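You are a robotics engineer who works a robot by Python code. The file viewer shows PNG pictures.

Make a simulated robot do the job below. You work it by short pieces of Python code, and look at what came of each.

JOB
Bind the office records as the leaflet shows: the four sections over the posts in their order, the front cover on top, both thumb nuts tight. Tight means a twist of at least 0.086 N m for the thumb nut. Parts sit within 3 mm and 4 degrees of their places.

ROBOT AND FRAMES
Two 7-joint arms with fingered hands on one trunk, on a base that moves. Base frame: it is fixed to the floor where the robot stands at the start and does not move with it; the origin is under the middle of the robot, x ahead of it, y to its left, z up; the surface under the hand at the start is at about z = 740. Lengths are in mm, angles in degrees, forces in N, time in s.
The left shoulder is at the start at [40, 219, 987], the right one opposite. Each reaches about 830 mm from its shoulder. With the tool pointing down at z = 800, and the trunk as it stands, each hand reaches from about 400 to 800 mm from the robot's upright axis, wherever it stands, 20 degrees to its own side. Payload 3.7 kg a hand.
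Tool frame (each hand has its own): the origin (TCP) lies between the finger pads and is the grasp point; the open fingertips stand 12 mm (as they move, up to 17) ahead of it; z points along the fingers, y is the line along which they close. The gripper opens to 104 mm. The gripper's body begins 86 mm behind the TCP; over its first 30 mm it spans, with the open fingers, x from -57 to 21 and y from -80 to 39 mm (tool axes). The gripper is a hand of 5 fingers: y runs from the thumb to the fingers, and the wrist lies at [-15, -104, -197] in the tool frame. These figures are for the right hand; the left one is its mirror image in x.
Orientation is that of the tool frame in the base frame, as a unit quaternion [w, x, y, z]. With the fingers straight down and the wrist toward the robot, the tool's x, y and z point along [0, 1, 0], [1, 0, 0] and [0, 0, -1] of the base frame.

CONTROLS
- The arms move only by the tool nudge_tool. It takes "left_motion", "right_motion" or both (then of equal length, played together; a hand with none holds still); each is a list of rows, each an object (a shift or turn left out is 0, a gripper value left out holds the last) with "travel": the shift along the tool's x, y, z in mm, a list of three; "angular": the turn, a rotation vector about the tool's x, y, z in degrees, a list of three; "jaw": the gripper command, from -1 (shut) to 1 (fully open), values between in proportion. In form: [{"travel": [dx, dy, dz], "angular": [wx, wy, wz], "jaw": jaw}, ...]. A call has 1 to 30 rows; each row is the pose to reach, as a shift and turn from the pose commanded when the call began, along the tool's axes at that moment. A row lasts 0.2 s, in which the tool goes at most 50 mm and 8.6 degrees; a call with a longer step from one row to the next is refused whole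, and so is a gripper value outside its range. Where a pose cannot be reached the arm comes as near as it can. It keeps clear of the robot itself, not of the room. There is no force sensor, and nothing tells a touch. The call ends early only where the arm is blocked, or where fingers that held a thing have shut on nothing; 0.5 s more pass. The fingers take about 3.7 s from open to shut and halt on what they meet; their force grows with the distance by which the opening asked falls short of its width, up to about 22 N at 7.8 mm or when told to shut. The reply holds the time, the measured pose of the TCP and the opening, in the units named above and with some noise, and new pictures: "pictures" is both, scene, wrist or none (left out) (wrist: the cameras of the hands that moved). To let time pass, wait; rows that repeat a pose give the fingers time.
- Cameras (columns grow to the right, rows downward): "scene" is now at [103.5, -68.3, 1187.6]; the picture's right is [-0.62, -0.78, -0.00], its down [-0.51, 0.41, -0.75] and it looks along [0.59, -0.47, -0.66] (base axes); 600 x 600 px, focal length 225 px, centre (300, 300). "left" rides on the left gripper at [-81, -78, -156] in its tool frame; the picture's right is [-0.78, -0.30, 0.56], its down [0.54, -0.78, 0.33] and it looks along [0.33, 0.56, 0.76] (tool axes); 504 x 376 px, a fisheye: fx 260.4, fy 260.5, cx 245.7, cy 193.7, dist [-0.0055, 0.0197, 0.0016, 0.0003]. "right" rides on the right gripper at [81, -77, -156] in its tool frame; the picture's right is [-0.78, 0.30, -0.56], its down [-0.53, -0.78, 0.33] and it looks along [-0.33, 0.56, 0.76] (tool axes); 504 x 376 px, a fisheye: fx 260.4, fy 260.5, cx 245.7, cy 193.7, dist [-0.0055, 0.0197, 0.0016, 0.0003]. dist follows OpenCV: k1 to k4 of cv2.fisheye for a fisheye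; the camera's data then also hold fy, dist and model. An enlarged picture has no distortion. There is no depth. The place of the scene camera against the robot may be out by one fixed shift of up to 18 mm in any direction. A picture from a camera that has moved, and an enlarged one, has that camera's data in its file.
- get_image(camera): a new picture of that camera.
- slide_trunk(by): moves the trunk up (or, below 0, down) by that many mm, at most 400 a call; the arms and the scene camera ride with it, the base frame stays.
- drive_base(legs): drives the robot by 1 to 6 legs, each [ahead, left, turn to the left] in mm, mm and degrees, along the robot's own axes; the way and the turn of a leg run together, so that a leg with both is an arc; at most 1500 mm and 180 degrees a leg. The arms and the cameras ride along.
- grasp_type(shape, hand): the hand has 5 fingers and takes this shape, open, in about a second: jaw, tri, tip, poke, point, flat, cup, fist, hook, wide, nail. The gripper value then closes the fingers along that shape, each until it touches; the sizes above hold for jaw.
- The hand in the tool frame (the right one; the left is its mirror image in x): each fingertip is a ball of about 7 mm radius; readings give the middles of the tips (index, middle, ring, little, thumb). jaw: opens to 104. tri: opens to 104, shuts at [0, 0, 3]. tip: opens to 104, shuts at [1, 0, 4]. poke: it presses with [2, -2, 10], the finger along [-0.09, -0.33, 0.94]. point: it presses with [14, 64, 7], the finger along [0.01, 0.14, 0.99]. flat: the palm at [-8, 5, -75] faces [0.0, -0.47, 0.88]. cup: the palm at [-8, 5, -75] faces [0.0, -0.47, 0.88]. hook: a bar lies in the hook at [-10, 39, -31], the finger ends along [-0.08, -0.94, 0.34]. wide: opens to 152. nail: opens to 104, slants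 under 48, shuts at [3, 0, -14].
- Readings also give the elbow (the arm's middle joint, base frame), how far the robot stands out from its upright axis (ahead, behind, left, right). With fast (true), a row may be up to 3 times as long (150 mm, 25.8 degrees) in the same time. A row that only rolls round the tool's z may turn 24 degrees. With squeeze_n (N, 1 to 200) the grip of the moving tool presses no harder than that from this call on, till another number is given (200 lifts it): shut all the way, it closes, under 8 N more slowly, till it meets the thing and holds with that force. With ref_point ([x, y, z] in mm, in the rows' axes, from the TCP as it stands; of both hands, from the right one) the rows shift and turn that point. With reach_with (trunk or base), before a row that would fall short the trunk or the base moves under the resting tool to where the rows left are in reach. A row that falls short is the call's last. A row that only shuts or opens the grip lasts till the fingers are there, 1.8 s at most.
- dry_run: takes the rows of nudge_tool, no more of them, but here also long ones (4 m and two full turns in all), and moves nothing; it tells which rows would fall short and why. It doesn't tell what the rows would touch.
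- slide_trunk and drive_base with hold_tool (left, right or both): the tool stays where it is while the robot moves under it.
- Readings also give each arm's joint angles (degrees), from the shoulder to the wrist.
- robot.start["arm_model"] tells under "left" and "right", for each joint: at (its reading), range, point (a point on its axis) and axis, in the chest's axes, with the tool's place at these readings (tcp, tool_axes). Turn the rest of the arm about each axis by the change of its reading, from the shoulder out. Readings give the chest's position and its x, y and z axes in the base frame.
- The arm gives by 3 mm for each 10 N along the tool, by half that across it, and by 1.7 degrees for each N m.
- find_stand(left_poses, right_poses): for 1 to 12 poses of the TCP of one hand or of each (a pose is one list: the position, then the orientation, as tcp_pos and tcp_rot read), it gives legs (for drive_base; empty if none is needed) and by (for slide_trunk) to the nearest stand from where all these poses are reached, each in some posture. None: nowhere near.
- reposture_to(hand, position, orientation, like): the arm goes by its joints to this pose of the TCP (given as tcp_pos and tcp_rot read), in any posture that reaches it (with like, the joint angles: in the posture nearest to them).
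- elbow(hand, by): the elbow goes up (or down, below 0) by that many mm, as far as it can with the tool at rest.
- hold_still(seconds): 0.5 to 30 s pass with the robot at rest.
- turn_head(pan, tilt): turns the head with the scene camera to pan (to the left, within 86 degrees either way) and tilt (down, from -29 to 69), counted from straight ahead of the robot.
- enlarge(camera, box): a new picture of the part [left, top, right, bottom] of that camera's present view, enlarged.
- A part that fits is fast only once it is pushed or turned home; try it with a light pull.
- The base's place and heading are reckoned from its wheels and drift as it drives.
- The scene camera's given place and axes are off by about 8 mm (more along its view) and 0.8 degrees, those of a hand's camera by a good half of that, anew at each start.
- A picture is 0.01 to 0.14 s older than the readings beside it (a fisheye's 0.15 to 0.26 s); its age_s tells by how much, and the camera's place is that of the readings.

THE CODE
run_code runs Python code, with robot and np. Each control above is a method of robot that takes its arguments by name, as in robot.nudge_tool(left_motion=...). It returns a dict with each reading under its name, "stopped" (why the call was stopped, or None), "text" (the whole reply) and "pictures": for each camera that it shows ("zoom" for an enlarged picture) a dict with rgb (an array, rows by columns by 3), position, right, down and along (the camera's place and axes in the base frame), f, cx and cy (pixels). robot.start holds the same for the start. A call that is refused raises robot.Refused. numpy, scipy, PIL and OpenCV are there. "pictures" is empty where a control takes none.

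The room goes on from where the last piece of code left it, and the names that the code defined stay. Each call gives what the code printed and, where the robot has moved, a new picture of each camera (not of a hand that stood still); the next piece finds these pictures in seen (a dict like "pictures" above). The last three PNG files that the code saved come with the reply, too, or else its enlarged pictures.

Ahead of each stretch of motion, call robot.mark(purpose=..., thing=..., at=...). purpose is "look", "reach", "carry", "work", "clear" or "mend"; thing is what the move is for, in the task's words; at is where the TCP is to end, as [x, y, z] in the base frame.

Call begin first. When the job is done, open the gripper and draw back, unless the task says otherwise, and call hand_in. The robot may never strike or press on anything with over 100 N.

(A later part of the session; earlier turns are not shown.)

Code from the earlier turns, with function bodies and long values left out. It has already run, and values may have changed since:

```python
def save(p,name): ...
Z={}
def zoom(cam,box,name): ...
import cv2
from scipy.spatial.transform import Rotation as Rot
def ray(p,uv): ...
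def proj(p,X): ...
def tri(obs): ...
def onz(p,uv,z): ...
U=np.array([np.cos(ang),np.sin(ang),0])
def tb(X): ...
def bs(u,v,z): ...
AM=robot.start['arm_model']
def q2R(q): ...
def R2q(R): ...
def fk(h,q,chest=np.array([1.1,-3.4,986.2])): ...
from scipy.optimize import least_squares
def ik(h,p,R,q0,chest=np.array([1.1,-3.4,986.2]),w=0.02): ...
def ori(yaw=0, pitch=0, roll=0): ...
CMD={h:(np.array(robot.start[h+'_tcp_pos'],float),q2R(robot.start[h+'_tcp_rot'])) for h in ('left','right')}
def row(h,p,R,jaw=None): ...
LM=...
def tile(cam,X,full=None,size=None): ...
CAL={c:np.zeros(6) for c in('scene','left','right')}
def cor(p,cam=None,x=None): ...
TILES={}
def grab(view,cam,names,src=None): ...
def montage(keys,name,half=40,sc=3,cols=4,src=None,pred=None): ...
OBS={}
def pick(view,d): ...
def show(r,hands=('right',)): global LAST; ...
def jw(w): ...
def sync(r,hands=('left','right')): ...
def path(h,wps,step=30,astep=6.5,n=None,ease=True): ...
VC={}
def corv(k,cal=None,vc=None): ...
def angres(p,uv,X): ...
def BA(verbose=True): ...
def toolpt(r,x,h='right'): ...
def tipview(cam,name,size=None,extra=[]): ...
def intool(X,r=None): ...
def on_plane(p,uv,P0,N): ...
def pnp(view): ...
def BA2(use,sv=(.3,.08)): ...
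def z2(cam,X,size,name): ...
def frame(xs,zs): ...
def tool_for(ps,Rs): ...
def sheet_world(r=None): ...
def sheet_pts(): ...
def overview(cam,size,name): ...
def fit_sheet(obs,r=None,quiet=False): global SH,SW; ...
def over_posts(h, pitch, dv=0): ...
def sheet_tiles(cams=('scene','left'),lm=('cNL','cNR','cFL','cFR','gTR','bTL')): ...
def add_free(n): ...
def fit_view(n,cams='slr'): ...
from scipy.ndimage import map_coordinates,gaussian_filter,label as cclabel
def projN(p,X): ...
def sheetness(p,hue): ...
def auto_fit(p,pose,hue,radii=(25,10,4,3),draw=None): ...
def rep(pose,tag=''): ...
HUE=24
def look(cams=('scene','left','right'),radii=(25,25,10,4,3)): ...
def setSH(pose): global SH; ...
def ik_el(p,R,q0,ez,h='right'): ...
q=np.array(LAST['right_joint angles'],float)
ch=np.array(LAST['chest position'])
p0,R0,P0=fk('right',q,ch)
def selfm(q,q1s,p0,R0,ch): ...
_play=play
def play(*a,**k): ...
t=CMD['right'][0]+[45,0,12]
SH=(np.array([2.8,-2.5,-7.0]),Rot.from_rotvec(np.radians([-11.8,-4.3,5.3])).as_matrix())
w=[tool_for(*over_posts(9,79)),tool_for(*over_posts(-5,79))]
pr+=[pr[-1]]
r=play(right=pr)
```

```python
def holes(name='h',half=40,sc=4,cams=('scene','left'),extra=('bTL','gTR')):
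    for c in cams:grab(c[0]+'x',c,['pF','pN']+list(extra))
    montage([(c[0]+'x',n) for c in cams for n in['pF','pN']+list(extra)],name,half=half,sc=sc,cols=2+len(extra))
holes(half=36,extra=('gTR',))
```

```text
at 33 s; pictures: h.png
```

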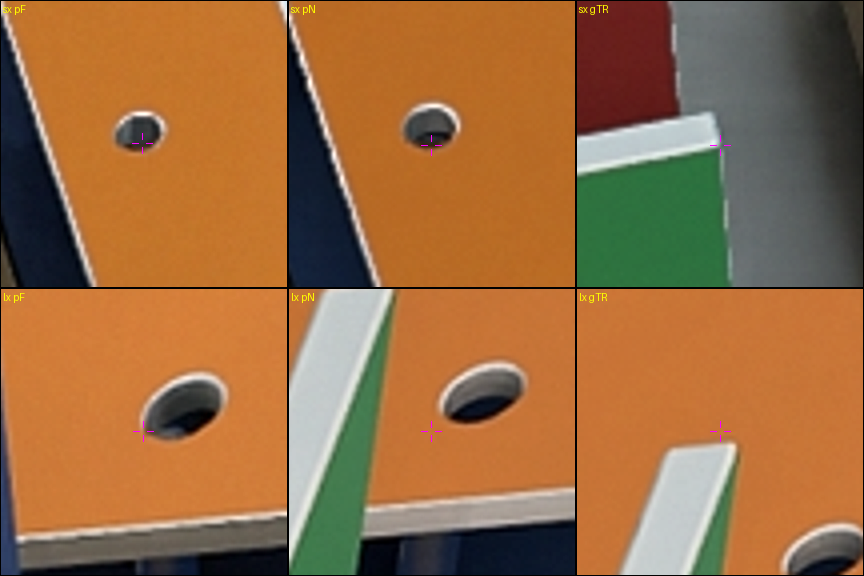

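```python
REFX=bs(425.5,-100.5,768)
REF={'left':corv(('l2','cNL')),'scene':corv(('s2','cNL'))}
def relocal(cam):
    # small rotation that puts the tray's corner where the calibrated reference view has it
    ref=REF[cam];p=cor(tile(cam,REFX,cor(robot.get_image(camera=cam)['pictures'][cam],cam)))
    s=p['f']/ref['f'];M=np.array([[s,0,p['cx']-.5-s*(ref['cx']-.5)],[0,s,p['cy']-.5-s*(ref['cy']-.5)]])
    new=cv2.warpAffine(p['rgb'],M,ref['rgb'].shape[1::-1],flags=cv2.INTER_CUBIC|cv2.WARP_INVERSE_MAP)
    def g(a):
        a=np.log(gaussian_filter(a.astype(np.float32),(1,1,0))+10);return np.dstack([cv2.Sobel(a[...,c],cv2.CV_32F,dx,1-dx) for c in(0,2) for dx in(0,1)])
    c=proj(ref,REFX);x,y=np.round(c).astype(int);h=16 if cam=='scene' else 30;m=14
    cc=cv2.matchTemplate(g(new)[y-h-m:y+h+m,x-h-m:x+h+m].copy(),g(ref['rgb'])[y-h:y+h,x-h:x+h].copy(),cv2.TM_CCORR_NORMED)
    j,i=np.unravel_index(cc[1:-1,1:-1].argmax(),(2*m-1,2*m-1));i+=1;j+=1
    sub=lambda a,b,c_:.5*(a-c_)/(a-2*b+c_)
    sh=np.array([i-m+sub(*cc[j,i-1:i+2]),j-m+sub(*cc[j-1:j+2,i])])
    d=ray(ref,c+sh)[1];e=REFX-ref['position'];e/=np.linalg.norm(e);Rm=Rot.from_rotvec(np.cross(d,e)).as_matrix()
    return dict(position=ref['position'],right=Rm@ref['right'],down=Rm@ref['down'],along=Rm@ref['along']),sh,float(cc.max())
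def look(cams=('scene','left','right'),radii=(25,25,10,4,3),pose=None):
    out={};pose=pose or(CMD['right'][0]+CMD['right'][1]@SH[0],CMD['right'][1]@SH[1])
    for c in cams:
        z2(c,pose[0]+pose[1]@[0,0,75 if c!='right' else 30],{'scene':100,'left':120,'right':260}[c],'v_'+c);tag=''
        if c in REF:
            cp,sh,q=relocal(c);tag='(%s %.2f)'%(sh,q)
            if q>.7:Z['v_'+c].update(cp)
        try:
            out[c],n,e=auto_fit(Z['v_'+c],pose,HUE,radii,draw='v_'+c);rep(out[c],'%s%s %s %.2f'%(c,tag,n,e))
            if c=='scene':pose=out[c]
        except Exception as ex:print(c,'fail',ex)
    return out
P=look(('scene','left'))
def shift(du=0,dv=0,dz=0):return (CMD['right'][0]+bs(du,dv,dz),CMD['right'][1])
pr=[shift(1.2,0,-1),shift(2.3,-.2,-3),shift(2.3,-.2,-4),shift(2.3,-.2,-4.3)]
r=play(right=pr);P=look();holes(half=36,extra=('gTR',))
```

```text
scene([-3.  -0.3] 0.90) [24, 24, 24, 14] 0.23 in tool [ 1.6 -2.7 -8. ] [-9.6 -4.3  6.7] | edge [ 541.7 -258.8  826.4] hF-pF [-1.7  0.1 -1. ] hN-pN [-2.   0.1  1.4] vs flat [-8.8 -0.3  1.3]
left([-2.  -0.9] 0.93) [22, 18, 21, 15] 0.38 in tool [ -7.7 -20.2  11.6] [-6.9 -4.5  6.3] | edge [ 531.9 -238.8  843.2] hF-pF [-12.2  21.5  22.5] hN-pN [-12.5  20.8  24.1] vs flat [-6.1 -0.7  0.8]
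t 33.9 stopped None chest [1.4, -2.8, 1136.4]
right tb [ 544.  -250.5  819.2] err [ 0.9  0.3 -0.2] rot err [ 0.1 -0.   0.2] w 0.2 q [-12.2, 49.4, 27.3, 75.4, 103.3, -86.1, 85.0] elbow [ 215.  -413.5  937.8]
  tips [[3.7, 6.9, 4.2], [-10.8, 5.2, 2.8], [-26.8, 4.7, 0.0], [-42.4, 4.2, -12.7], [-0.4, -7.9, 2.8]]
scene([-3.  -0.3] 0.90) [24, 24, 24, 15] 0.23 in tool [ 1.7 -2.8 -7.7] [-11.   -4.2   6.8] | edge [ 544.1 -258.6  822.2] hF-pF [ 1.1 -0.5 -8.4] hN-pN [ 0.7 -0.2 -5.9] vs flat [-10.2  -0.1   1.5]
left([-1.7 -0.8] 0.91) [24, 18, 24, 16] 0.27 in tool [ 0.9 -4.4 -7.9] [-10.6  -4.3   6.6] | edge [ 543.1 -258.8  823.8] hF-pF [-0.1 -0.4 -5.9] hN-pN [-0.5 -0.3 -3.7] vs flat [-9.8 -0.2  1.2]
right [24, 15, 19, 13] 0.25 in tool [ 0.8 -2.6 -5.9] [-10.7  -4.1   6.8] | edge [ 543.3 -256.7  822. ] hF-pF [ 0.4  1.5 -7.8] hN-pN [ 0.   1.8 -5.4] vs flat [-9.8 -0.1  1.4]
at 34 s; pictures: scene, right, v_left.png, v_right.png, h.png
```

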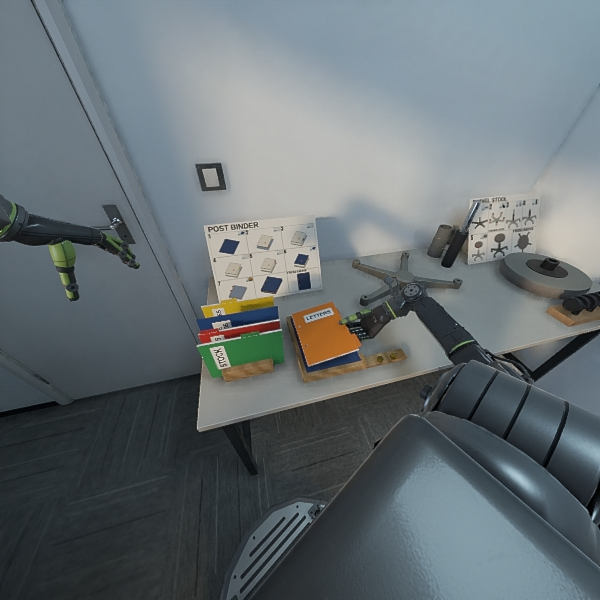

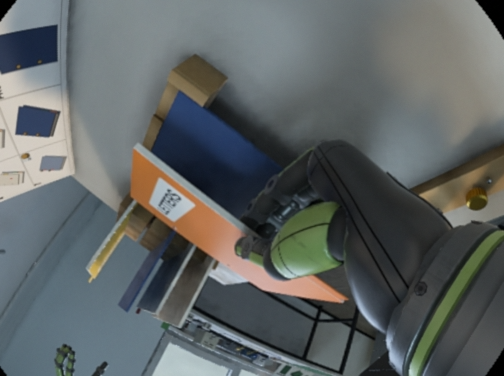

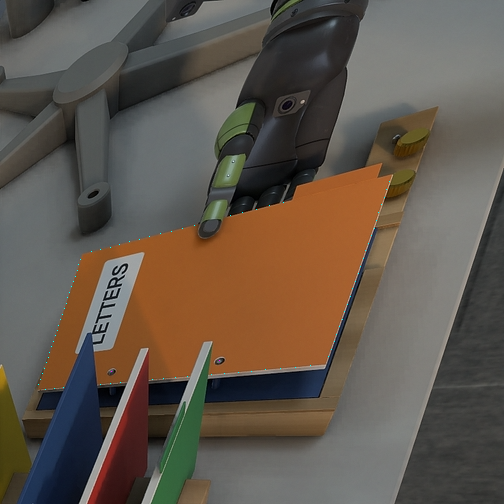

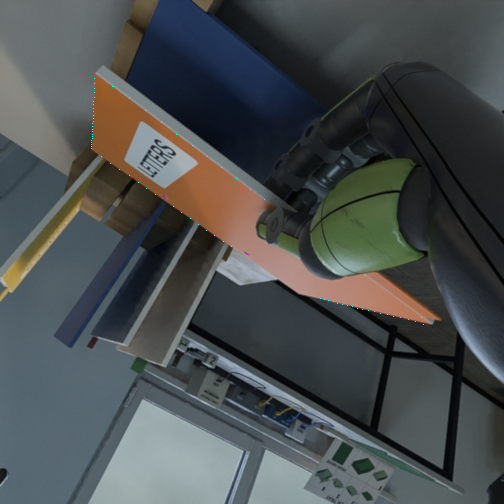

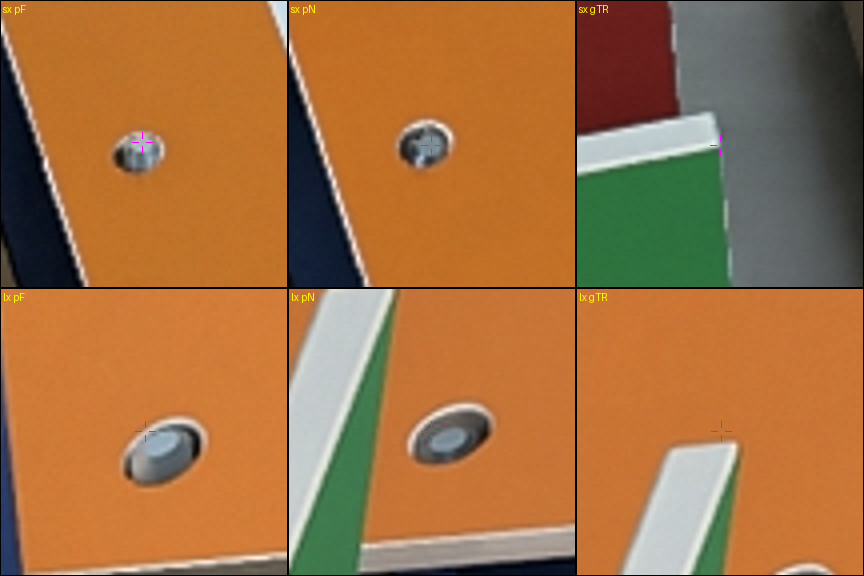

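```python
def pitched(R,d):return Rot.from_rotvec(U*np.radians(d)).as_matrix()@R
p,R=CMD['right']
pr=path('right',[(p+bs(0,.2,-7),pitched(R,-1.5)),(p+bs(0,1.5,-11.5),pitched(R,-7))],step=3,astep=1.6);pr+=[pr[-1]]
r=play(right=pr);P=look(('scene',))
z2('right',toolpt(r,[0,25,-10]),150,'b');z2('scene',toolpt(r,[0,20,-10]),60,'c')
```

```text
t 35.7 stopped None chest [2.4, -2.0, 1136.4]
right tb [ 544.  -249.3  810.3] err [ 0.9 -0.   2.4] rot err [-0.3 -0.1  0.1] w 0.2 q [-13.8, 51.3, 25.9, 79.7, 98.3, -83.3, 88.6] elbow [ 211.7 -418.3  946. ]
  tips [[4.1, 5.8, 4.6], [-10.5, 4.3, 3.4], [-26.2, 3.3, 0.3], [-42.4, 4.2, -12.7], [-0.4, -7.9, 2.8]]
scene([-3.2 -0.9] 0.90) [24, 24, 24, 15] 0.23 in tool [ 3.  -4.  -7.7] [-7.3 -4.3  8.1] | edge [ 545.2 -256.7  813. ] hF-pF [  1.2  -0.4 -26. ] hN-pN [  0.9  -0.2 -21.8] vs flat [-13.4  -0.3   2.6]
at 36 s; pictures: scene, right, v_scene.png, b.png, c.png
```

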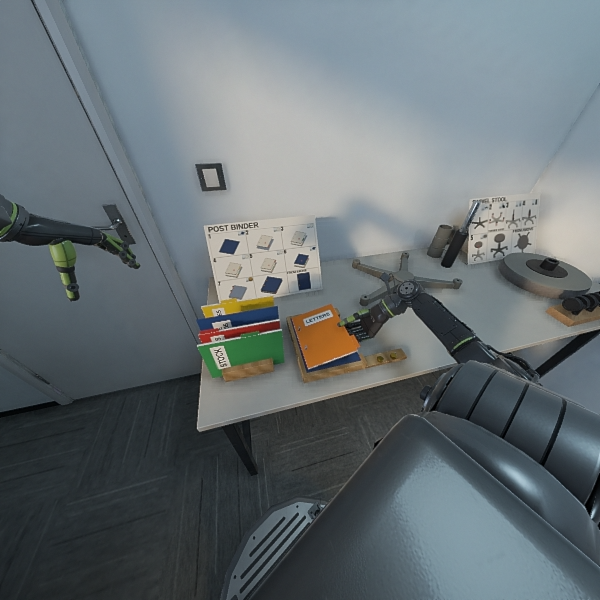

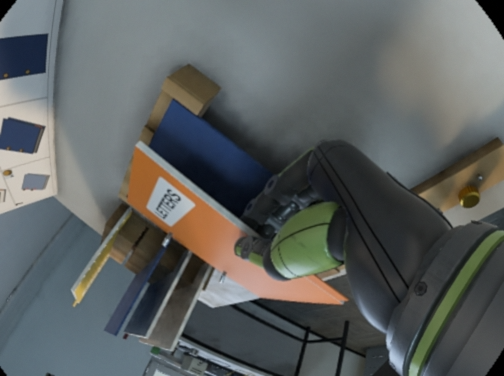

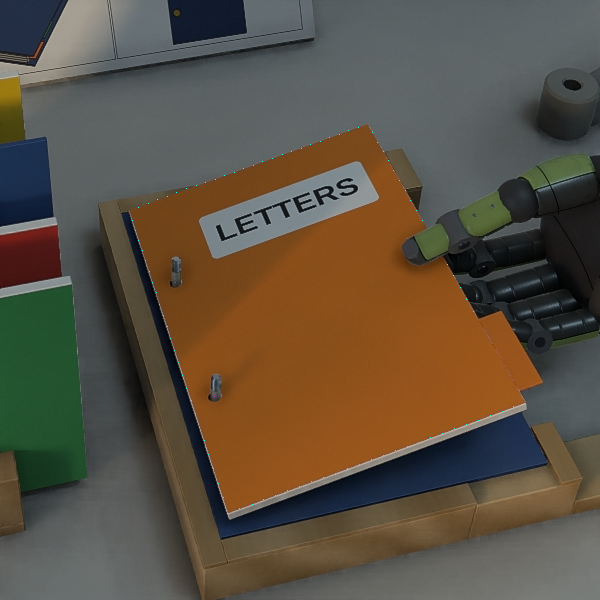

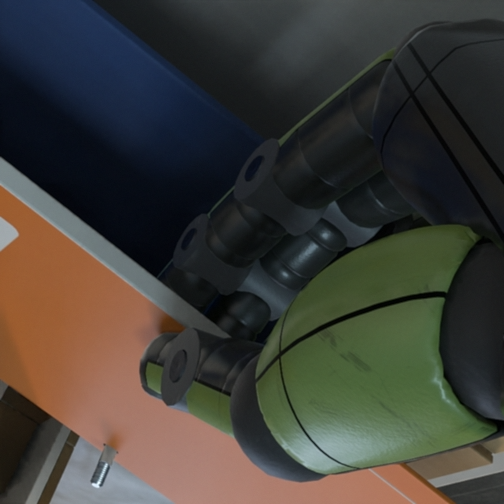

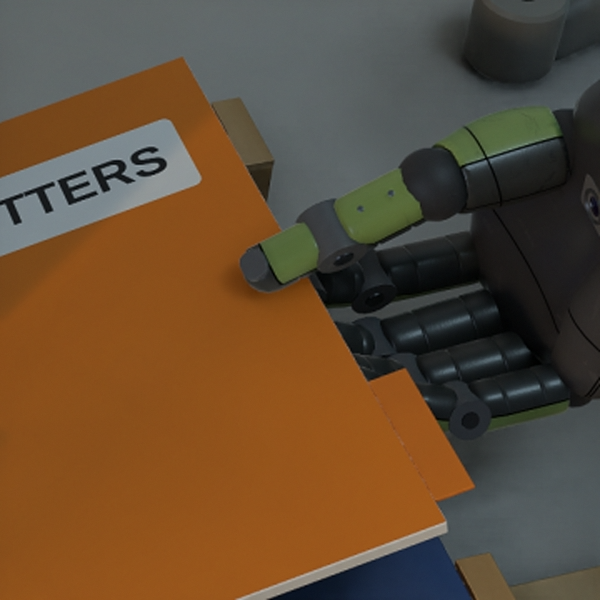

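```python
robot.mark(purpose='clear',thing='orange section',at=[float(x) for x in shift(0,-45,6)[0]])
pr=[shift(0,0,2.5),shift(0,-.3,4.5),shift(0,-1,6),shift(0,-4,6),shift(0,-10,6),shift(0,-17,5),shift(0,-25,4),shift(0,-35,4),shift(0,-45,6)]
r=play(right=pr,jaw=jw(12))
flat=over_posts(-30,90);P=look(('scene','left'),pose=flat)
```

```text
t 37.9 stopped None chest [2.8, -2.5, 1136.4]
right tb [ 542.4 -295.5  815.4] err [-0.7 -1.2  1.5] rot err [ 0.1 -0.2  0.3] w 13.6 q [-14.7, 53.5, 29.4, 72.2, 100.7, -87.6, 82.3] elbow [ 213.7 -432.2  957.2]
  tips [[6.3, 12.2, 2.9], [-11.3, 12.8, 3.5], [-28.3, 13.8, -0.2], [-43.3, 15.2, -13.2], [0.5, -13.6, 2.9]]
scene([-3.6 -0.6] 0.85) [24, 24, 24, 18] 0.23 in tool [-5.6 34.3 36.7] [ 6.1 -3.2  6. ] | edge [ 543.3 -261.4  775.6] hF-pF [  0.9  -0.3 -30.6] hN-pN [  0.6   0.  -29.9] vs flat [-0.1  0.   0.2]
left([-2.1 -0.9] 0.83) [24, 16, 24, 18] 0.23 in tool [-6.1 34.7 36.3] [ 6.1 -3.2  6. ] | edge [ 542.8 -261.8  775.2] hF-pF [  0.5  -0.7 -31. ] hN-pN [  0.1  -0.4 -30.3] vs flat [-0.1  0.   0.1]
at 38 s; pictures: scene, right, v_scene.png, v_left.png
```

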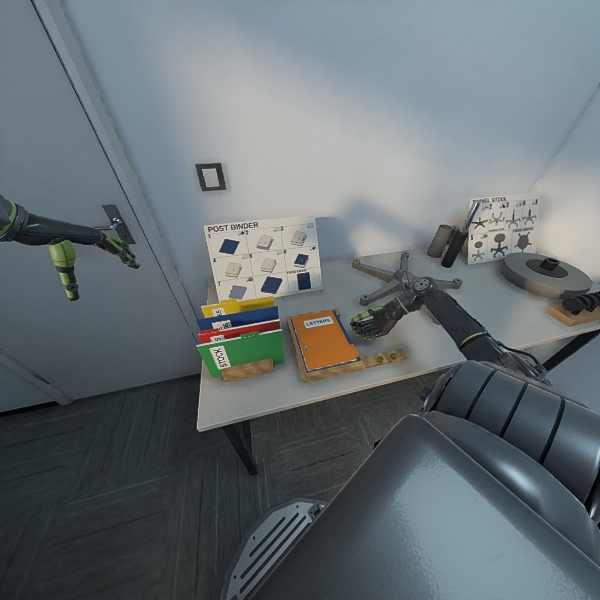

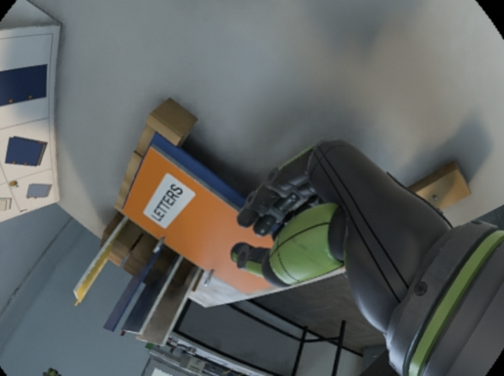

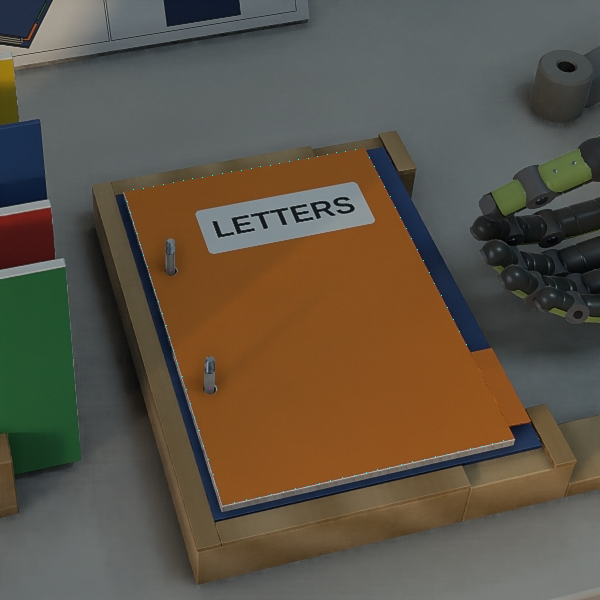

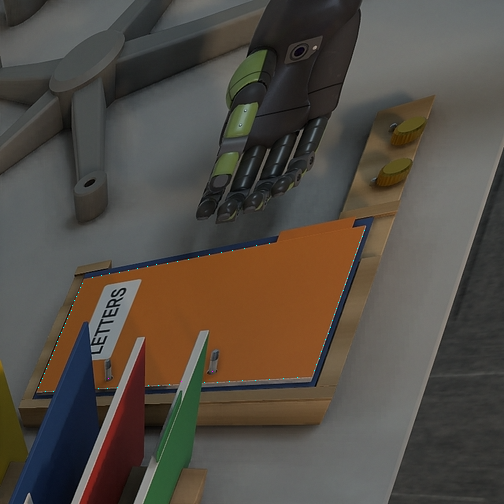

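```python
RG=np.array(AM['right']['range'])
def jac(q):
    a,B,_=fk('right',q,ch);J=np.zeros((6,7))
    for i in range(7):
        d=q.copy();d[i]+=.01;a2,B2,_=fk('right',d,ch);J[:,i]=np.r_[a2-a,np.degrees(Rot.from_matrix(B2@B.T).as_rotvec())*4]/.01
    return a,B,J
def sim(q,poses,wt=np.ones(7),every=0):
    q=np.array(q,float)
    for n,(p,R) in enumerate(poses):
        for it in range(4):
            a,B,J=jac(q);e=np.r_[p+[0,0,3]-a,np.degrees(Rot.from_matrix(R@B.T).as_rotvec())*4];w_=1/wt
            for k in range(2):
                dq=w_*(J.T@np.linalg.solve((J*w_)@J.T+1e-3*np.eye(6),e));hit=((q+dq<RG[:,0]+1)&(dq<0))|((q+dq>RG[:,1]-1)&(dq>0))
                if not hit.any():break
                w_=np.where(hit,1e-6,w_)
            q=q+dq
        if every and(n%every==every-1 or n==len(poses)-1):print(n,tb(p),q,'el',tb(fk('right',q,ch)[2][3]),round(np.linalg.norm(e),1))
    return q
def path_from(start,w,**k):
    s=CMD['right'];CMD['right']=start
    try:return path('right',w,**k)
    finally:CMD['right']=s
old=path_from((bs(609,46.5,945),ori()),[(bs(609,15,962),ori(10)),(bs(609,-190,974),ori(10)),(bs(571,-258,933),ori(-46,48)),(bs(546,-250,848),ori(-90,86))])
sim([65.9,36.2,-54.5,98.6,35.8,-100.9,67.4],old,every=5);print()
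G=(bs(499.5,46.5,886.5),ori(0,-12))
back=path('right',[(bs(550,-262,890),ori(-66,56)),(bs(535,-120,950),ori(-22,8)),(bs(501,35,940),ori(0,-12)),(bs(499.5,46.5,922),ori(0,-12))],step=32,astep=7)
q=sim(LAST['right_joint angles'],back,every=4)
fw=path_from(G,[(bs(499.5,46.5,940),ori(0,-12)),(bs(500,10,960),ori(6,-12)),(bs(505,-185,972),ori(6,-5)),(bs(565,-255,935),ori(-46,45)),(bs(543,-250,860),ori(-90,88))])
print();q=sim(q,path_from(back[-1],[G])+fw,every=4)
print(len(back),robot.dry_run(right_motion=[row('right',*x) for x in back])['text'][:300])
```

```text
4 [611.1 -55.8 968.7] [ 61.5  55.6 -46.4 107.9  49.  -91.6  52.7] el [ 397.7 -335.9 1058.5] 0.0
9 [ 609.3 -189.3  974. ] [ 50.8  80.2 -39.3 110.3  63.6 -75.5  42.7] el [ 319.3 -435.9 1107.8] 0.0
14 [ 592.  -228.9  965.4] [ 51.2  81.9 -38.8 104.1  72.  -84.3  49.2] el [ 313.7 -440.6 1114.2] 0.0
19 [ 577.3 -252.9  944.7] [  54.    75.1  -39.    84.4   82.  -102.6   64.6] el [ 337.8 -419.3 1095.1] 0.0
24 [ 564.3 -260.1  917. ] [  47.1   75.5  -38.    72.8   96.6 -102.9   76.7] el [ 331.5 -423.1 1087. ] 0.0
29 [ 551.3 -256.3  871.7] [ 21.8  86.1 -39.2  73.7 132.  -76.5  78.2] el [ 290.7 -455.1 1111.7] 0.0
32 [ 546. -250.  848.] [ 11.5  89.4 -44.9  76.3 155.2 -62.9  69.3] el [ 282.5 -460.6 1123.6] 0.0

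3 [ 547.8 -280.9  859.6] [ -3.   67.6  13.8  76.1  96.6 -95.6  86.3] el [ 269.6 -442.7 1020.4] 0.0
7 [ 550.5 -252.2  900. ] [  17.2   72.9   -4.5   86.5   87.2 -101.6   88. ] el [ 303.3 -435.1 1053.1] 0.0
11 [ 547.1 -204.5  931.3] [  33.4   69.7  -16.2  103.6   71.2 -107.9   87.5] el [ 329.6 -414.7 1051.9] 0.0
15 [ 537.8 -138.2  949.2] [  51.5   63.6  -37.   118.4   56.  -112.3   86.4] el [ 367.  -378.3 1055.4] 0.0
19 [515.7 -32.6 947.5] [  61.1   50.2  -56.3  128.7   36.4 -113.8   86.7] el [ 406.7 -308.9 1042.7] 0.0
23 [499.5  46.5 922. ] [  62.2   38.1  -67.8  126.2   23.  -112.9   88.8] el [ 420.8 -245.1 1022.4] 0.0

3 [499.5  46.5 923. ] [  62.3   38.1  -67.7  126.2   23.1 -113.    88.8] el [ 421.  -244.9 1022.8] 0.0
7 [499.6 -37.3 965.1] [  68.4   60.5  -64.8  138.1   38.4 -100.8   84. ] el [ 392.9 -353.3 1082.4] 0.0
11 [ 499.6 -157.1  971.5] [ 64.8  91.3 -59.9 140.8  52.5 -77.6  72.7] el [ 279.2 -462.6 1142.4] 0.0
15 [ 518.9 -208.6  969.9] [ 65.1  97.2 -59.4 130.5  65.3 -72.3  62. ] el [ 252.  -474.7 1156.4] 0.0
19 [ 544.6 -238.   959. ] [ 65.8  89.2 -57.4 111.2  77.8 -85.7  63.7] el [ 288.5 -457.6 1138.7] 0.0
23 [ 562.7 -253.3  942.7] [ 66.3  80.6 -57.4  89.   87.7 -97.7  71.1] el [ 324.7 -433.  1119.9] 0.0
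27 [ 564.2 -255.2  923.7] [ 63.   78.6 -58.1  76.5  99.1 -98.7  77.5] el [ 331.1 -427.1 1111. ] 0.0
31 [ 558. -255.  896.] [ 52.   83.8 -60.2  72.9 120.2 -85.9  80.1] el [ 307.6 -444.7 1113.7] 0.0
35 [ 544.9 -250.8  863.6] [ 37.6  90.3 -68.9  76.4 153.9 -65.7  70.1] el [ 281.4 -461.4 1128.7] 0.0
36 [ 543. -250.  860.] [ 36.3  90.7 -70.2  77.  158.2 -63.9  67.9] el [ 279.8 -462.2 1129.7] 0.0
24 every row is in reach
right fingertips at the last pose, as now bent (base frame): [[486.0, -172.0, 922.0], [479.0, -187.0, 921.0], [472.0, -203.0, 925.0], [464.0, -215.0, 938.0], [460.0, -166.0, 917.0]]
at 38 s; pictures: scene
```

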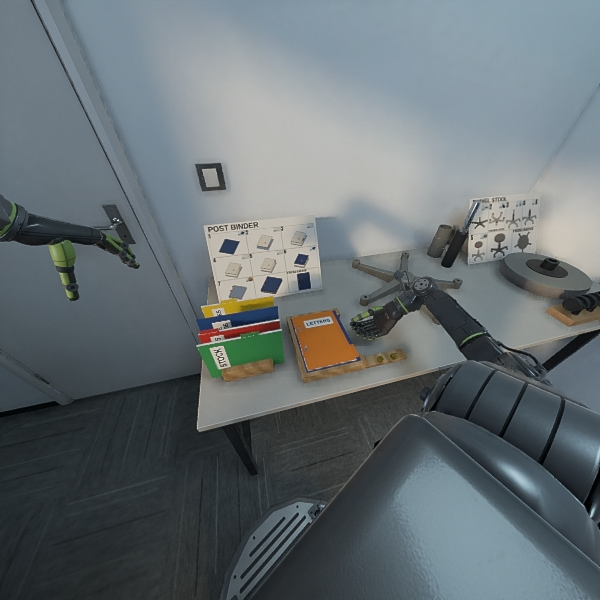

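```python
qg=sim(LAST['right_joint angles'],back+path_from(back[-1],[G]));print(qg)
for name,mid in dict(
 a=[(bs(505,-185,956),ori(6,-5)),(bs(565,-255,935),ori(-46,45))],
 b=[(bs(505,-180,956),ori(0,-12)),(bs(535,-230,950),ori(-65,10))],
 c=[(bs(505,-180,956),ori(0,-12)),(bs(545,-220,950),ori(-80,-5)),(bs(550,-250,910),ori(-95,45))],
 d=[(bs(505,-180,956),ori(0,-12)),(bs(590,-220,950),ori(-60,0)),(bs(580,-250,910),ori(-90,45))],
 e=[(bs(505,-180,956),ori(0,-12)),(bs(500,-220,950),ori(-60,0)),(bs(520,-250,910),ori(-85,45))],
 f=[(bs(505,-180,956),ori(0,-12)),(bs(540,-220,935),ori(-20,40)),(bs(545,-250,890),ori(-55,75))]).items():
    fw=path_from(G,[(bs(499.5,46.5,940),ori(0,-12)),(bs(500,10,952),ori(5,-12))]+mid+[(bs(543,-250,850),ori(-90,88))])
    print(name,len(fw));q=sim(qg,fw,every=9)
```

```text
[  58.6   38.7  -71.   124.8   18.5 -109.    90.7]
a 35
8 [ 498.5 -134.6  955.6] [ 62.1  85.6 -60.8 141.8  45.8 -81.3  77.6] el [ 303.3 -448.4 1126.8] 0.0
17 [ 544.9 -238.4  949.2] [ 63.5  89.3 -56.9 111.   77.4 -84.1  64.1] el [ 288.  -457.8 1138.1] 0.0
26 [ 563.3 -255.4  918.6] [ 59.9  79.2 -56.8  74.8 103.  -97.1  78.9] el [ 327.4 -429.9 1109.2] 0.0
34 [ 543. -250.  850.] [ 33.7  89.6 -68.7  75.9 158.6 -63.5  66.7] el [ 282.7 -460.5 1124.4] 0.0
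b 38
8 [ 500.1 -136.5  955.7] [ 39.   81.5 -37.3 141.6  40.8 -86.7  78.2] el [ 309.5 -442.2 1101.7] 9.7
17 [ 525.9 -216.1  953.9] [-22.9 109.2  16.5 130.8  60.8 -86.7 115.8] el [ 312.8 -424.7 1231. ] 0.0
26 [ 538.7 -237.9  937.9] [-28.6 105.4  23.5 108.2  89.2 -87.9 123.3] el [ 315.3 -430.1 1209.5] 0.0
35 [ 543.2 -249.7  862.7] [-20.4  69.6  20.1  82.4 112.8 -80.6  94.5] el [ 242.6 -460.4 1033.3] 0.0
37 [ 543. -250.  850.] [-16.4  64.2  17.3  75.9 117.7 -82.1  88.1] el [ 237.5 -450.3 1005. ] 0.0
c 42
8 [ 500.8 -140.6  955.7] [ 39.5  83.2 -38.4 141.7  41.  -85.1  78.8] el [ 305.  -446.1 1109.1] 8.9
17 [ 527.5 -205.6  954.5] [  95.9   77.8  -97.1  132.9   47.1 -108.   111.7] el [ 339.9 -421.1 1144. ] 0.0
26 [ 547.8 -227.9  945.6] [ 115.9   65.8 -120.6  107.5   78.  -111.   146. ] el [ 374.5 -378.2 1192.3] 0.0
35 [ 548.2 -250.8  895.5] [ 113.9   95.9 -119.6   96.8  105.1  -75.1  118.9] el [ 258.2 -472.4 1122.6] 0.0
41 [ 543. -250.  850.] [ 108.3   89.4 -144.1   75.9  159.7  -63.3   66. ] el [ 284.3 -459.7 1127. ] 0.0
d 39
8 [ 499.  -136.6  955.7] [ 38.2  81.4 -36.5 141.8  40.8 -87.   78.2] el [ 309.3 -442.2 1100.9] 9.8
17 [ 567.4 -212.1  953.3] [-33.1 117.1  22.  122.2  61.5 -82.7 117.5] el [ 339.  -391.4 1254.2] 0.0
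26 [ 589.  -239.9  931.7] [-41.4 111.9  30.8  96.2  92.8 -83.3 126.8] el [ 343.3 -402.4 1222. ] 0.0
35 [ 557.  -252.2  870.9] [-41.7  84.   26.8  83.2 125.9 -68.5  94.2] el [ 264.  -468.7 1107.6] 0.0
38 [ 543. -250.  850.] [-26.5  86.9  -4.4  75.9 153.4 -64.8  69.9] el [ 275.2 -463.6 1111.9] 0.0
e 39
8 [ 504.7 -137.6  955.7] [ 57.7  84.5 -58.3 142.4  39.9 -83.7  81.7] el [ 306.8 -445.8 1121.3] 2.8
17 [ 498.5 -208.9  953.5] [  68.7   80.5  -66.2  137.3   49.3 -112.1  109.2] el [ 325.7 -432.2 1119.6] 0.0
26 [ 511.6 -239.8  931.7] [ 108.4   86.3 -105.5  115.2   81.2 -100.9  131.1] el [ 301.8 -449.5 1145.2] 0.0
35 [ 535.2 -252.3  870.4] [ 102.8   96.1 -122.    86.9  129.9  -65.8   89.2] el [ 254.1 -474.2 1123.6] 0.0
38 [ 543. -250.  850.] [  98.3   89.5 -133.9   75.9  159.5  -63.3   66.1] el [ 284.  -459.9 1126.4] 0.0
f 36
8 [ 500.  -140.3  955.7] [ 38.8  82.8 -37.6 141.9  41.  -85.7  78.9] el [ 305.7 -445.4 1107.3] 9.1
17 [ 533.2 -211.7  943.1] [-23.  110.7  14.8 107.9  94.4 -70.4  64.3] el [ 314.6 -420.7 1237.6] 0.0
26 [ 545.4 -247.1  901.4] [-59.5 112.4  26.2  64.1 144.8 -84.   47.8] el [ 363.7 -392.1 1187.6] 0.0
35 [ 543. -250.  850.] [-60.1  90.9  23.9  75.9 160.3 -63.1  65.6] el [ 285.2 -459.3 1128.3] 0.0
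at 38 s; pictures: none, as the robot has not moved
```

```python
ch0=np.array(LAST['chest position'])
def cyc_paths(u,gz,pp,start):
    G=(bs(u,46.5,gz),ori(0,pp))
    bk=path_from(start,[(bs(550,-262,890),ori(-66,56)),(bs((u+560)/2,-120,gz+60),ori(-22,12+pp/2)),(bs(u,35,gz+52),ori(0,pp)),(bs(u,46.5,gz+30),ori(0,pp)),G],step=32,astep=7)
    fw=path_from(G,[(bs(u,46.5,gz+52),ori(0,pp)),(bs(u,10,gz+65),ori(5,pp)),(bs(u,-180,gz+72),ori(5,pp)),(bs((u+550)/2,-250,gz+45),ori(-48,42+pp/2)),(bs(543,-250,850),ori(-90,88)),(bs(543,-250,812),ori(-90,84)),(bs(543,-295,816),ori(-90,84))])
    return bk,fw
for d in([-100,0,0],[-140,0,0],-120*U,-150*U):
    q=np.array(LAST['right_joint angles'],float)
    for t in np.linspace(0,1,8):ch=ch0+t*np.array(d);q=sim(q,[CMD['right']])
    print(d,q)
    for u,gz,pp in[(500,887,-12),(644,887,0),(535,887,-12),(573,905,0)]:
        bk,fw=cyc_paths(u,gz,pp,CMD['right']);q1=sim(q,bk);q=sim(q1,fw);print('  ',u,q1,q)
ch=ch0
```

```text
[-100, 0, 0] [ 17.1  53.6   6.4  52.3  94.5 -87.7  80.4]
   500 [ 58.6  31.2 -63.1 102.8  16.1 -97.2  77.9] [ 29.8  60.4 -20.9  42.4 110.5 -87.8  77.6]
   644 [ 74.   21.9 -64.5  54.2  36.7 -74.2  55.5] [ 30.   60.7 -21.9  42.4 111.4 -87.5  77.5]
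   535 [ 65.8  32.9 -70.4  95.7  21.9 -89.8  80.1] [ 35.   64.6 -38.7  42.4 123.8 -83.1  75.2]
   573 [ 75.5  30.5 -72.2  78.5  41.  -84.3  69.9] [ 37.2  65.7 -44.4  42.4 127.5 -81.9  74.3]
[-140, 0, 0] [ 32.4  50.8  -1.7  39.2  89.6 -88.5  76.5]
   500 [ 62.   28.2 -64.2  92.6  17.4 -91.4  75.8] [ 48.3  51.3 -22.9  21.5  96.8 -92.8  70.8]
   644 [ 79.5  10.7 -65.   28.3  39.4 -63.9  46.1] [ 48.3  51.4 -23.   21.5  96.9 -92.8  70.8]
   535 [ 68.3  28.8 -71.   84.6  22.8 -84.1  76.9] [ 49.9  53.  -34.7  21.5 107.4 -90.8  70.4]
   573 [ 77.8  24.5 -72.8  64.3  41.8 -78.8  64.3] [ 50.4  53.5 -38.   21.5 110.3 -90.3  70.2]
[-108.5   51.3   -0. ] [ 45.2  53.4  -5.8  16.4  85.5 -93.3  61.2]
   500 [ 55.7  37.4 -58.1 102.9  17.4 -91.9  73.1] [ 50.8  54.2 -21.1  12.8  93.3 -95.7  63.1]
   644 [ 73.8  24.6 -61.5  49.6  37.9 -70.3  48.5] [ 50.6  54.6 -23.9  13.4  96.2 -95.3  63.4]
   535 [ 64.1  39.  -67.4  95.1  23.2 -84.4  75.7] [ 51.9  55.4 -34.2  12.8 105.4 -94.3  62.9]
   573 [ 74.9  35.3 -70.6  76.4  42.5 -80.3  64.3] [ 51.7  55.8 -36.7  13.4 108.  -93.9  63.1]
[-135.6   64.1   -0. ] [ 49.3  52.6  -9.1  14.3  85.  -90.   62.2]
   500 [  89.3   40.8 -103.1   96.3   37.3  -74.5   94.6] [ 56.1  52.4 -32.1   9.1  99.4 -89.8  63.2]
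   644 [ 72.7  -3.7  33.3  31.  -41.2 -62.6  13.5] [ 67.7  47.2 134.2  10.6 -76.2 -94.2  53.7]
   535 [ 117.6  -23.7  154.4   87.8   -7.9   -6.2 -126.1] [ 67.2  43.9 115.3  16.1 -57.  -97.2  51.5]
   573 [ 57.6 -12.2  23.9  66.7 -34.2 -80.7   6.2] [ 60.5  46.2  78.3   9.8 -14.5 -97.8  57.2]
at 38 s; pictures: none, as the robot has not moved
```

```python
robot.mark(purpose='reach',thing='green section',at=[float(x) for x in bs(499.5,46.5,886.5)])
r=robot.drive_base(legs=[[-100,0,0]],hold_tool='right');show(r,('left','right'));print(r['text'][680:])
names=['pF','pN','cNL','cNR','cFL','bTR','bTL','gTR','gTL','yTR','yTL','bd1']
for v,c in(('s6','scene'),('l6','left'),('r6','right')):
    grab(v,c,names+['cFR']);montage([(v,n) for n in (names if c!='right' else ['pF','pN','cFR','bTR','bTL','yTR','yTL','gTR','gTL','bd1'])],'m_'+c)
```

```text
t 40.6 stopped None chest [-98.8, -2.8, 1137.2]
left tb [ 467.3  234.2 1074.7] err [-93.3 -42.8  -2.5] rot err [-0.   0.  -0.1] w 103.5 q [99.1, 11.0, -76.8, 45.5, 104.6, -74.2, -30.1] elbow [ 112.8  342.3 1189.6]
  tips [[-5.5, 58.3, 2.6], [10.8, 59.3, 4.1], [27.0, 59.6, -0.2], [42.8, 57.6, -19.4], [-0.4, -59.4, 2.2]]
right tb [ 543.1 -293.4  814.2] err [-0.1  1.   0.3] rot err [ 0.1 -0.3  0.3] w 14.2 q [17.6, 53.3, 6.9, 52.2, 93.6, -88.2, 80.5] elbow [ 216.2 -421.6  967.3]
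  tips [[6.3, 12.2, 2.9], [-11.3, 12.8, 3.5], [-28.3, 13.8, -0.2], [-43.3, 15.2, -13.2], [0.5, -13.6, 2.9]]
 967.3]
trunk travel left (down, up): [-374.0, 98.0]
robot x, y, heading: [-100.5, 1.5, 0.2]
stands out: [698.0, 360.0, 331.0, 712.0]
chest position: [-98.8, -2.8, 1137.2]
chest axes: [[1.0, 0.0009, -0.0026], [-0.0009, 1.0, 0.0021], [0.0026, -0.0021, 1.0]]
head pan, tilt: [-38.4, 40.9]
at 41 s; pictures: scene, left, m_scene.png, m_left.png, m_right.png
```

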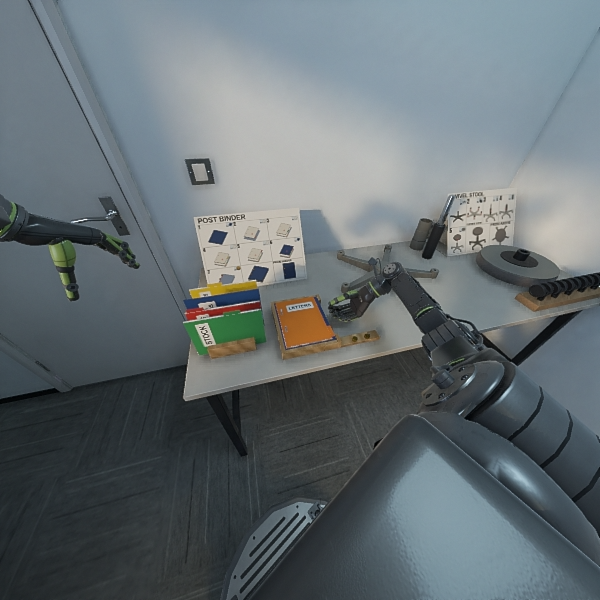

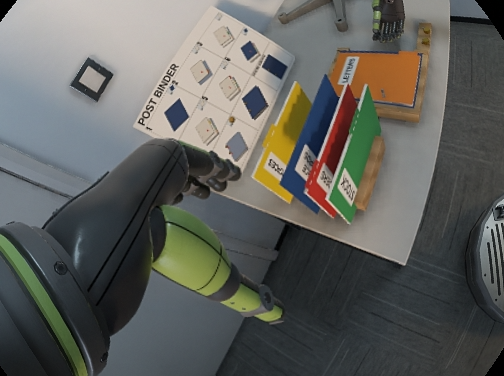

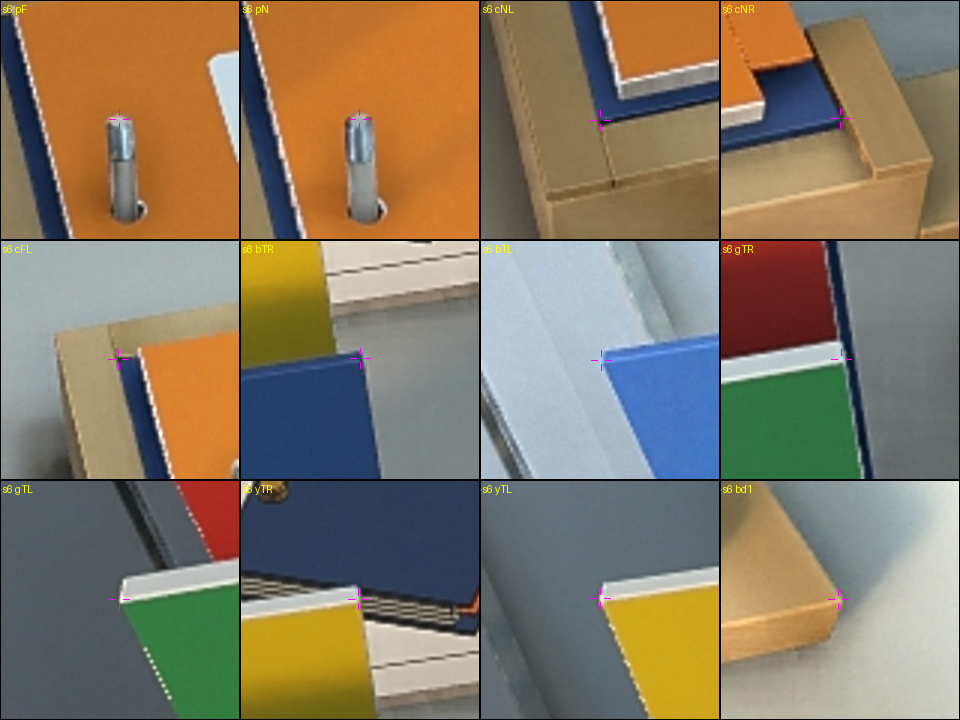

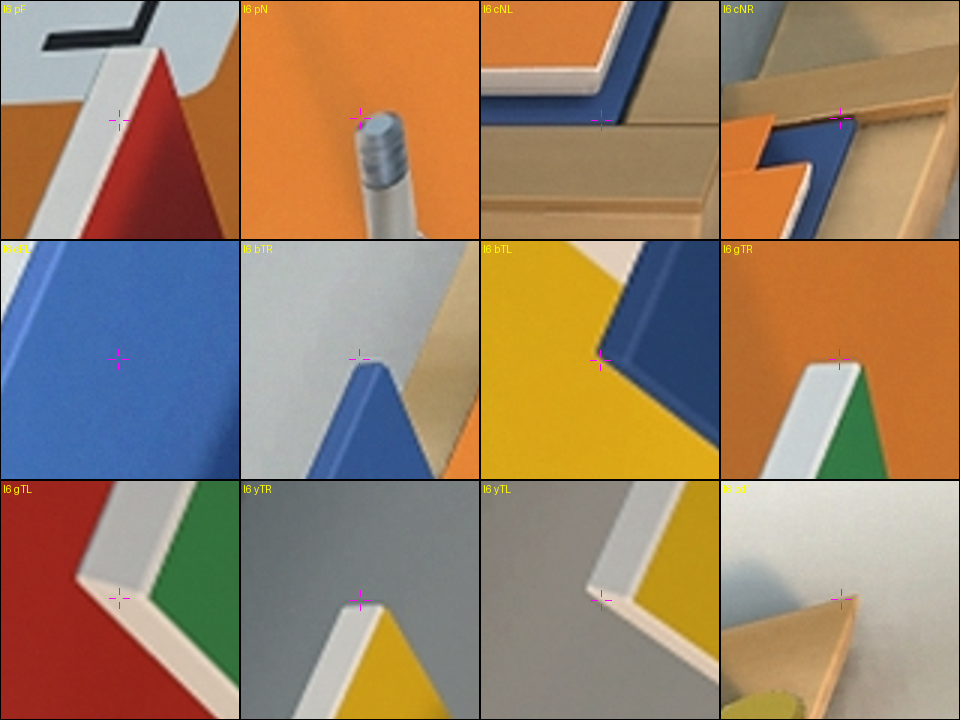

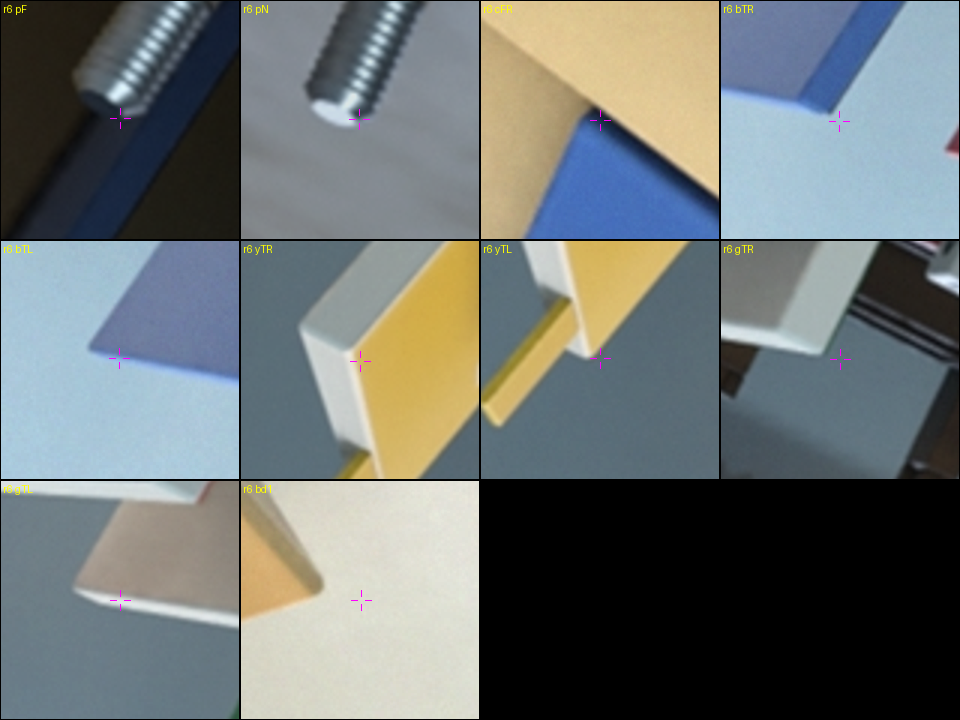

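```python
pick('s6',dict(pF=(120,121),pN=(358,121),cNL=(602,121),cNR=(841,122),cFL=(121,360),bTR=(362,358),bTL=(602,362),gTR=(843,360),gTL=(121,603),yTR=(359,600),yTL=(602,601),bd1=(840,599)))
pick('l6',dict(pN=(377,126),cNL=(619,125),cNR=(858,119),bTR=(384,361),bTL=(630,365),gTR=(862,363),gTL=(149,597),yTR=(385,604),yTL=(634,600),bd1=(857,594)))
pick('r6',dict(pF=(102,102),pN=(333,112),bTR=(830,114),yTR=(355,351),yTL=(593,359),gTR=(823,354)))
import inspect
def BA(verbose=True):
    views=sorted({k[0] for k in OBS});names=sorted({k[1] for k in OBS if k[1] in LM});cams=['scene','left','right']
    ks=[k for k in OBS if k[1] in LM]
    x0=np.r_[np.concatenate([CAL[c] for c in cams]),np.concatenate([VC.get(v,np.zeros(6)) for v in views]),np.concatenate([LM[n] for n in names])]
    vi=np.array([views.index(k[0]) for k in ks]);ci=np.array([cams.index(TILES[k]['cam']) for k in ks]);ni=np.array([names.index(k[1]) for k in ks])
    base=[cor(TILES[k],None,np.zeros(6)) for k in ks]
    R0=np.array([np.array([p['right'],p['down'],p['along']]).T for p in base]);P0=np.array([p['position'] for p in base])
    D=np.array([R0[i].T@ray(base[i],OBS[k])[1] for i,k in enumerate(ks)])
    A=np.cross(D,[0,1,0]);A/=np.linalg.norm(A,axis=1)[:,None];B=np.cross(D,A)
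    def un(x):return x[:18].reshape(3,6),x[18:18+6*len(views)].reshape(-1,6),x[18+6*len(views):].reshape(-1,3)
    def rs(x):
        c,v,l=un(x);y=c[ci]+v[vi];e=np.einsum('nji,nj->ni',R0,l[ni]-P0)-y[:,:3];e=Rot.from_rotvec(np.radians(y[:,3:])).inv().apply(e);L=np.linalg.norm(e,axis=1)
        return np.c_[(e*A).sum(1)/L,(e*B).sum(1)/L],L
    def f(x):
        c,v,l=un(x)
        return np.r_[rs(x)[0].ravel()/0.0004,(c/np.array([[12,12,15,.8,.8,.8],[3,3,4,.45,.45,.45],[3,3,4,.45,.45,.45]])).ravel(),(v/np.array([.7,.7,.7,.1,.1,.1])).ravel(),(np.linalg.norm(l[names.index('pF')]-l[names.index('pN')])-80)/.15]
    s=least_squares(f,x0,loss='soft_l1',f_scale=2.);c,v,l=un(s.x)
    for i,k in enumerate(cams):CAL[k]=c[i].copy()
    for i,k in enumerate(views):VC[k]=v[i].copy()
    for i,k in enumerate(names):LM[k]=l[i].copy()
    r,L=rs(s.x);e=np.linalg.norm(r,axis=1)*L
    with np.printoptions(precision=2):
        print('cost',s.cost,'rms mm',np.sqrt((e**2).mean()),'worst',[(ks[i],round(e[i],2)) for i in np.argsort(-e)[:4]]);print(c)
        if verbose:
            for k in views:print(k,VC[k])
        for k in names:
            if verbose or k in('pF','pN'):print(k,tb(LM[k]))
BA()
REF={'left':corv(('l6','cNL')),'scene':corv(('s6','cNL'))}
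ch=np.array(LAST['chest position']);sync(LAST,['left'])
ug=(tb(LM['gTL'])[0]+tb(LM['gTR'])[0])/2+2.5;print(ug)
```

```text
cost 67.51182763342928 rms mm 0.21451002238909497 worst [(('l2', 'cFR'), np.float64(0.63)), (('l6', 'bd1'), np.float64(0.49)), (('s1', 'cFL'), np.float64(0.48)), (('l2', 'cNL'), np.float64(0.46))]
[[ -4.94   8.17 -12.22  -0.28   0.76   0.77]
 [  2.09   2.95  -1.84  -0.42  -0.5   -0.15]
 [ -4.42   2.74  -1.09   0.1   -0.2   -0.21]]
l0 [ 0.28  0.16  1.15  0.02 -0.04  0.03]
l2 [-0.05 -0.04 -0.21 -0.01  0.02 -0.04]
l3 [ 0.22  0.08 -0.08 -0.    0.04  0.04]
l5 [ 0.4   0.1  -0.11 -0.01  0.05  0.01]
l6 [-0.85 -0.16 -0.59 -0.02 -0.1  -0.03]
r0 [-0.3   0.15 -0.06  0.03 -0.03  0.01]
r2 [ 0.16 -0.2   0.67 -0.03 -0.02  0.01]
r5 [-1.04 -0.27  0.23 -0.04  0.03 -0.01]
r6 [ 0.92  0.48 -0.97  0.05  0.01 -0.02]
s0 [ 0.09  0.05 -0.07 -0.   -0.02 -0.  ]
s1 [-0.16 -0.14 -0.1  -0.    0.02 -0.02]
s2 [ 0.07  0.11  0.06 -0.    0.    0.04]
s3 [ 0.02 -0.    0.05  0.01  0.   -0.01]
s5 [-0.01  0.12  0.18 -0.01  0.01 -0.01]
s6 [-0.02 -0.11 -0.15  0.   -0.    0.02]
bTL [570.83 155.14 912.41]
bTR [571.36 -60.5  912.14]
bd1 [ 423.48 -427.19  749.48]
cFL [ 650.15 -109.54  771.43]
cFR [ 651.11 -275.29  770.33]
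cNL [ 434.63 -109.72  770.8 ]
cNR [ 435.19 -275.54  770.23]
gTL [497.64 152.05 894.16]
gTR [497.97 -57.46 894.13]
oTL [605.56 152.27 894.42]
oTR [606.17 -57.46 893.92]
pF [ 582.73 -125.49  800.75]
pN [ 502.76 -125.53  800.67]
yTL [641.48 152.27 894.35]
yTR [641.77 -57.46 894.07]
500.30727786507975
at 41 s; pictures: none, as the robot has not moved
```

```python
def reach_sheet(u,gz,pp,v=47):
    G=(bs(u,v,gz),ori(0,pp))
    bk=path('right',[(bs(550,-262,895),ori(-66,56)),(bs((u+560)/2,-120,max(gz,890)+60),ori(-22,12+pp/2)),(bs(u,v-12,max(gz,890)+55),ori(0,pp)),(bs(u,v,gz+40),ori(0,pp))],step=36,astep=7.5)
    return bk+[(bs(u,v,gz+d),G[1]) for d in(30,19,10,4,1,0)]
pr=reach_sheet(500,886.5,-12);print(len(pr))
t=robot.dry_run(right_motion=[row('right',*x) for x in pr[-30:]])['text'];print(t[:200]);assert t.startswith('every')
r=play(right=pr)
for c,s in(('left',80),('right',110),('scene',60)):tipview(c,'t_'+c,s)
```

```text
28
every row is in reach
right fingertips at the last pose, as now bent (base frame): [[485.0, -171.0, 887.0], [478.0, -187.0, 886.0], [471.0, -202.0, 890.0], [463.0, -215.0, 903.0], [459.0, -165.0, 881.
t 46.5 stopped None chest [-97.5, -1.1, 1134.8]
right tb [498.5  47.6 888.3] err [-1.5  0.6  1.8] rot err [ 0.4  0.3 -0.2] w 14.2 q [61.5, 32.2, -66.8, 102.9, 18.7, -96.3, 80.6] elbow [ 329.4 -258.2 1008.9]
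  tips [[6.3, 12.2, 2.9], [-11.3, 12.8, 3.5], [-28.3, 13.8, -0.2], [-43.3, 15.2, -13.2], [0.5, -13.6, 2.9]]
at 47 s; pictures: scene, right, t_left.png, t_right.png, t_scene.png
```

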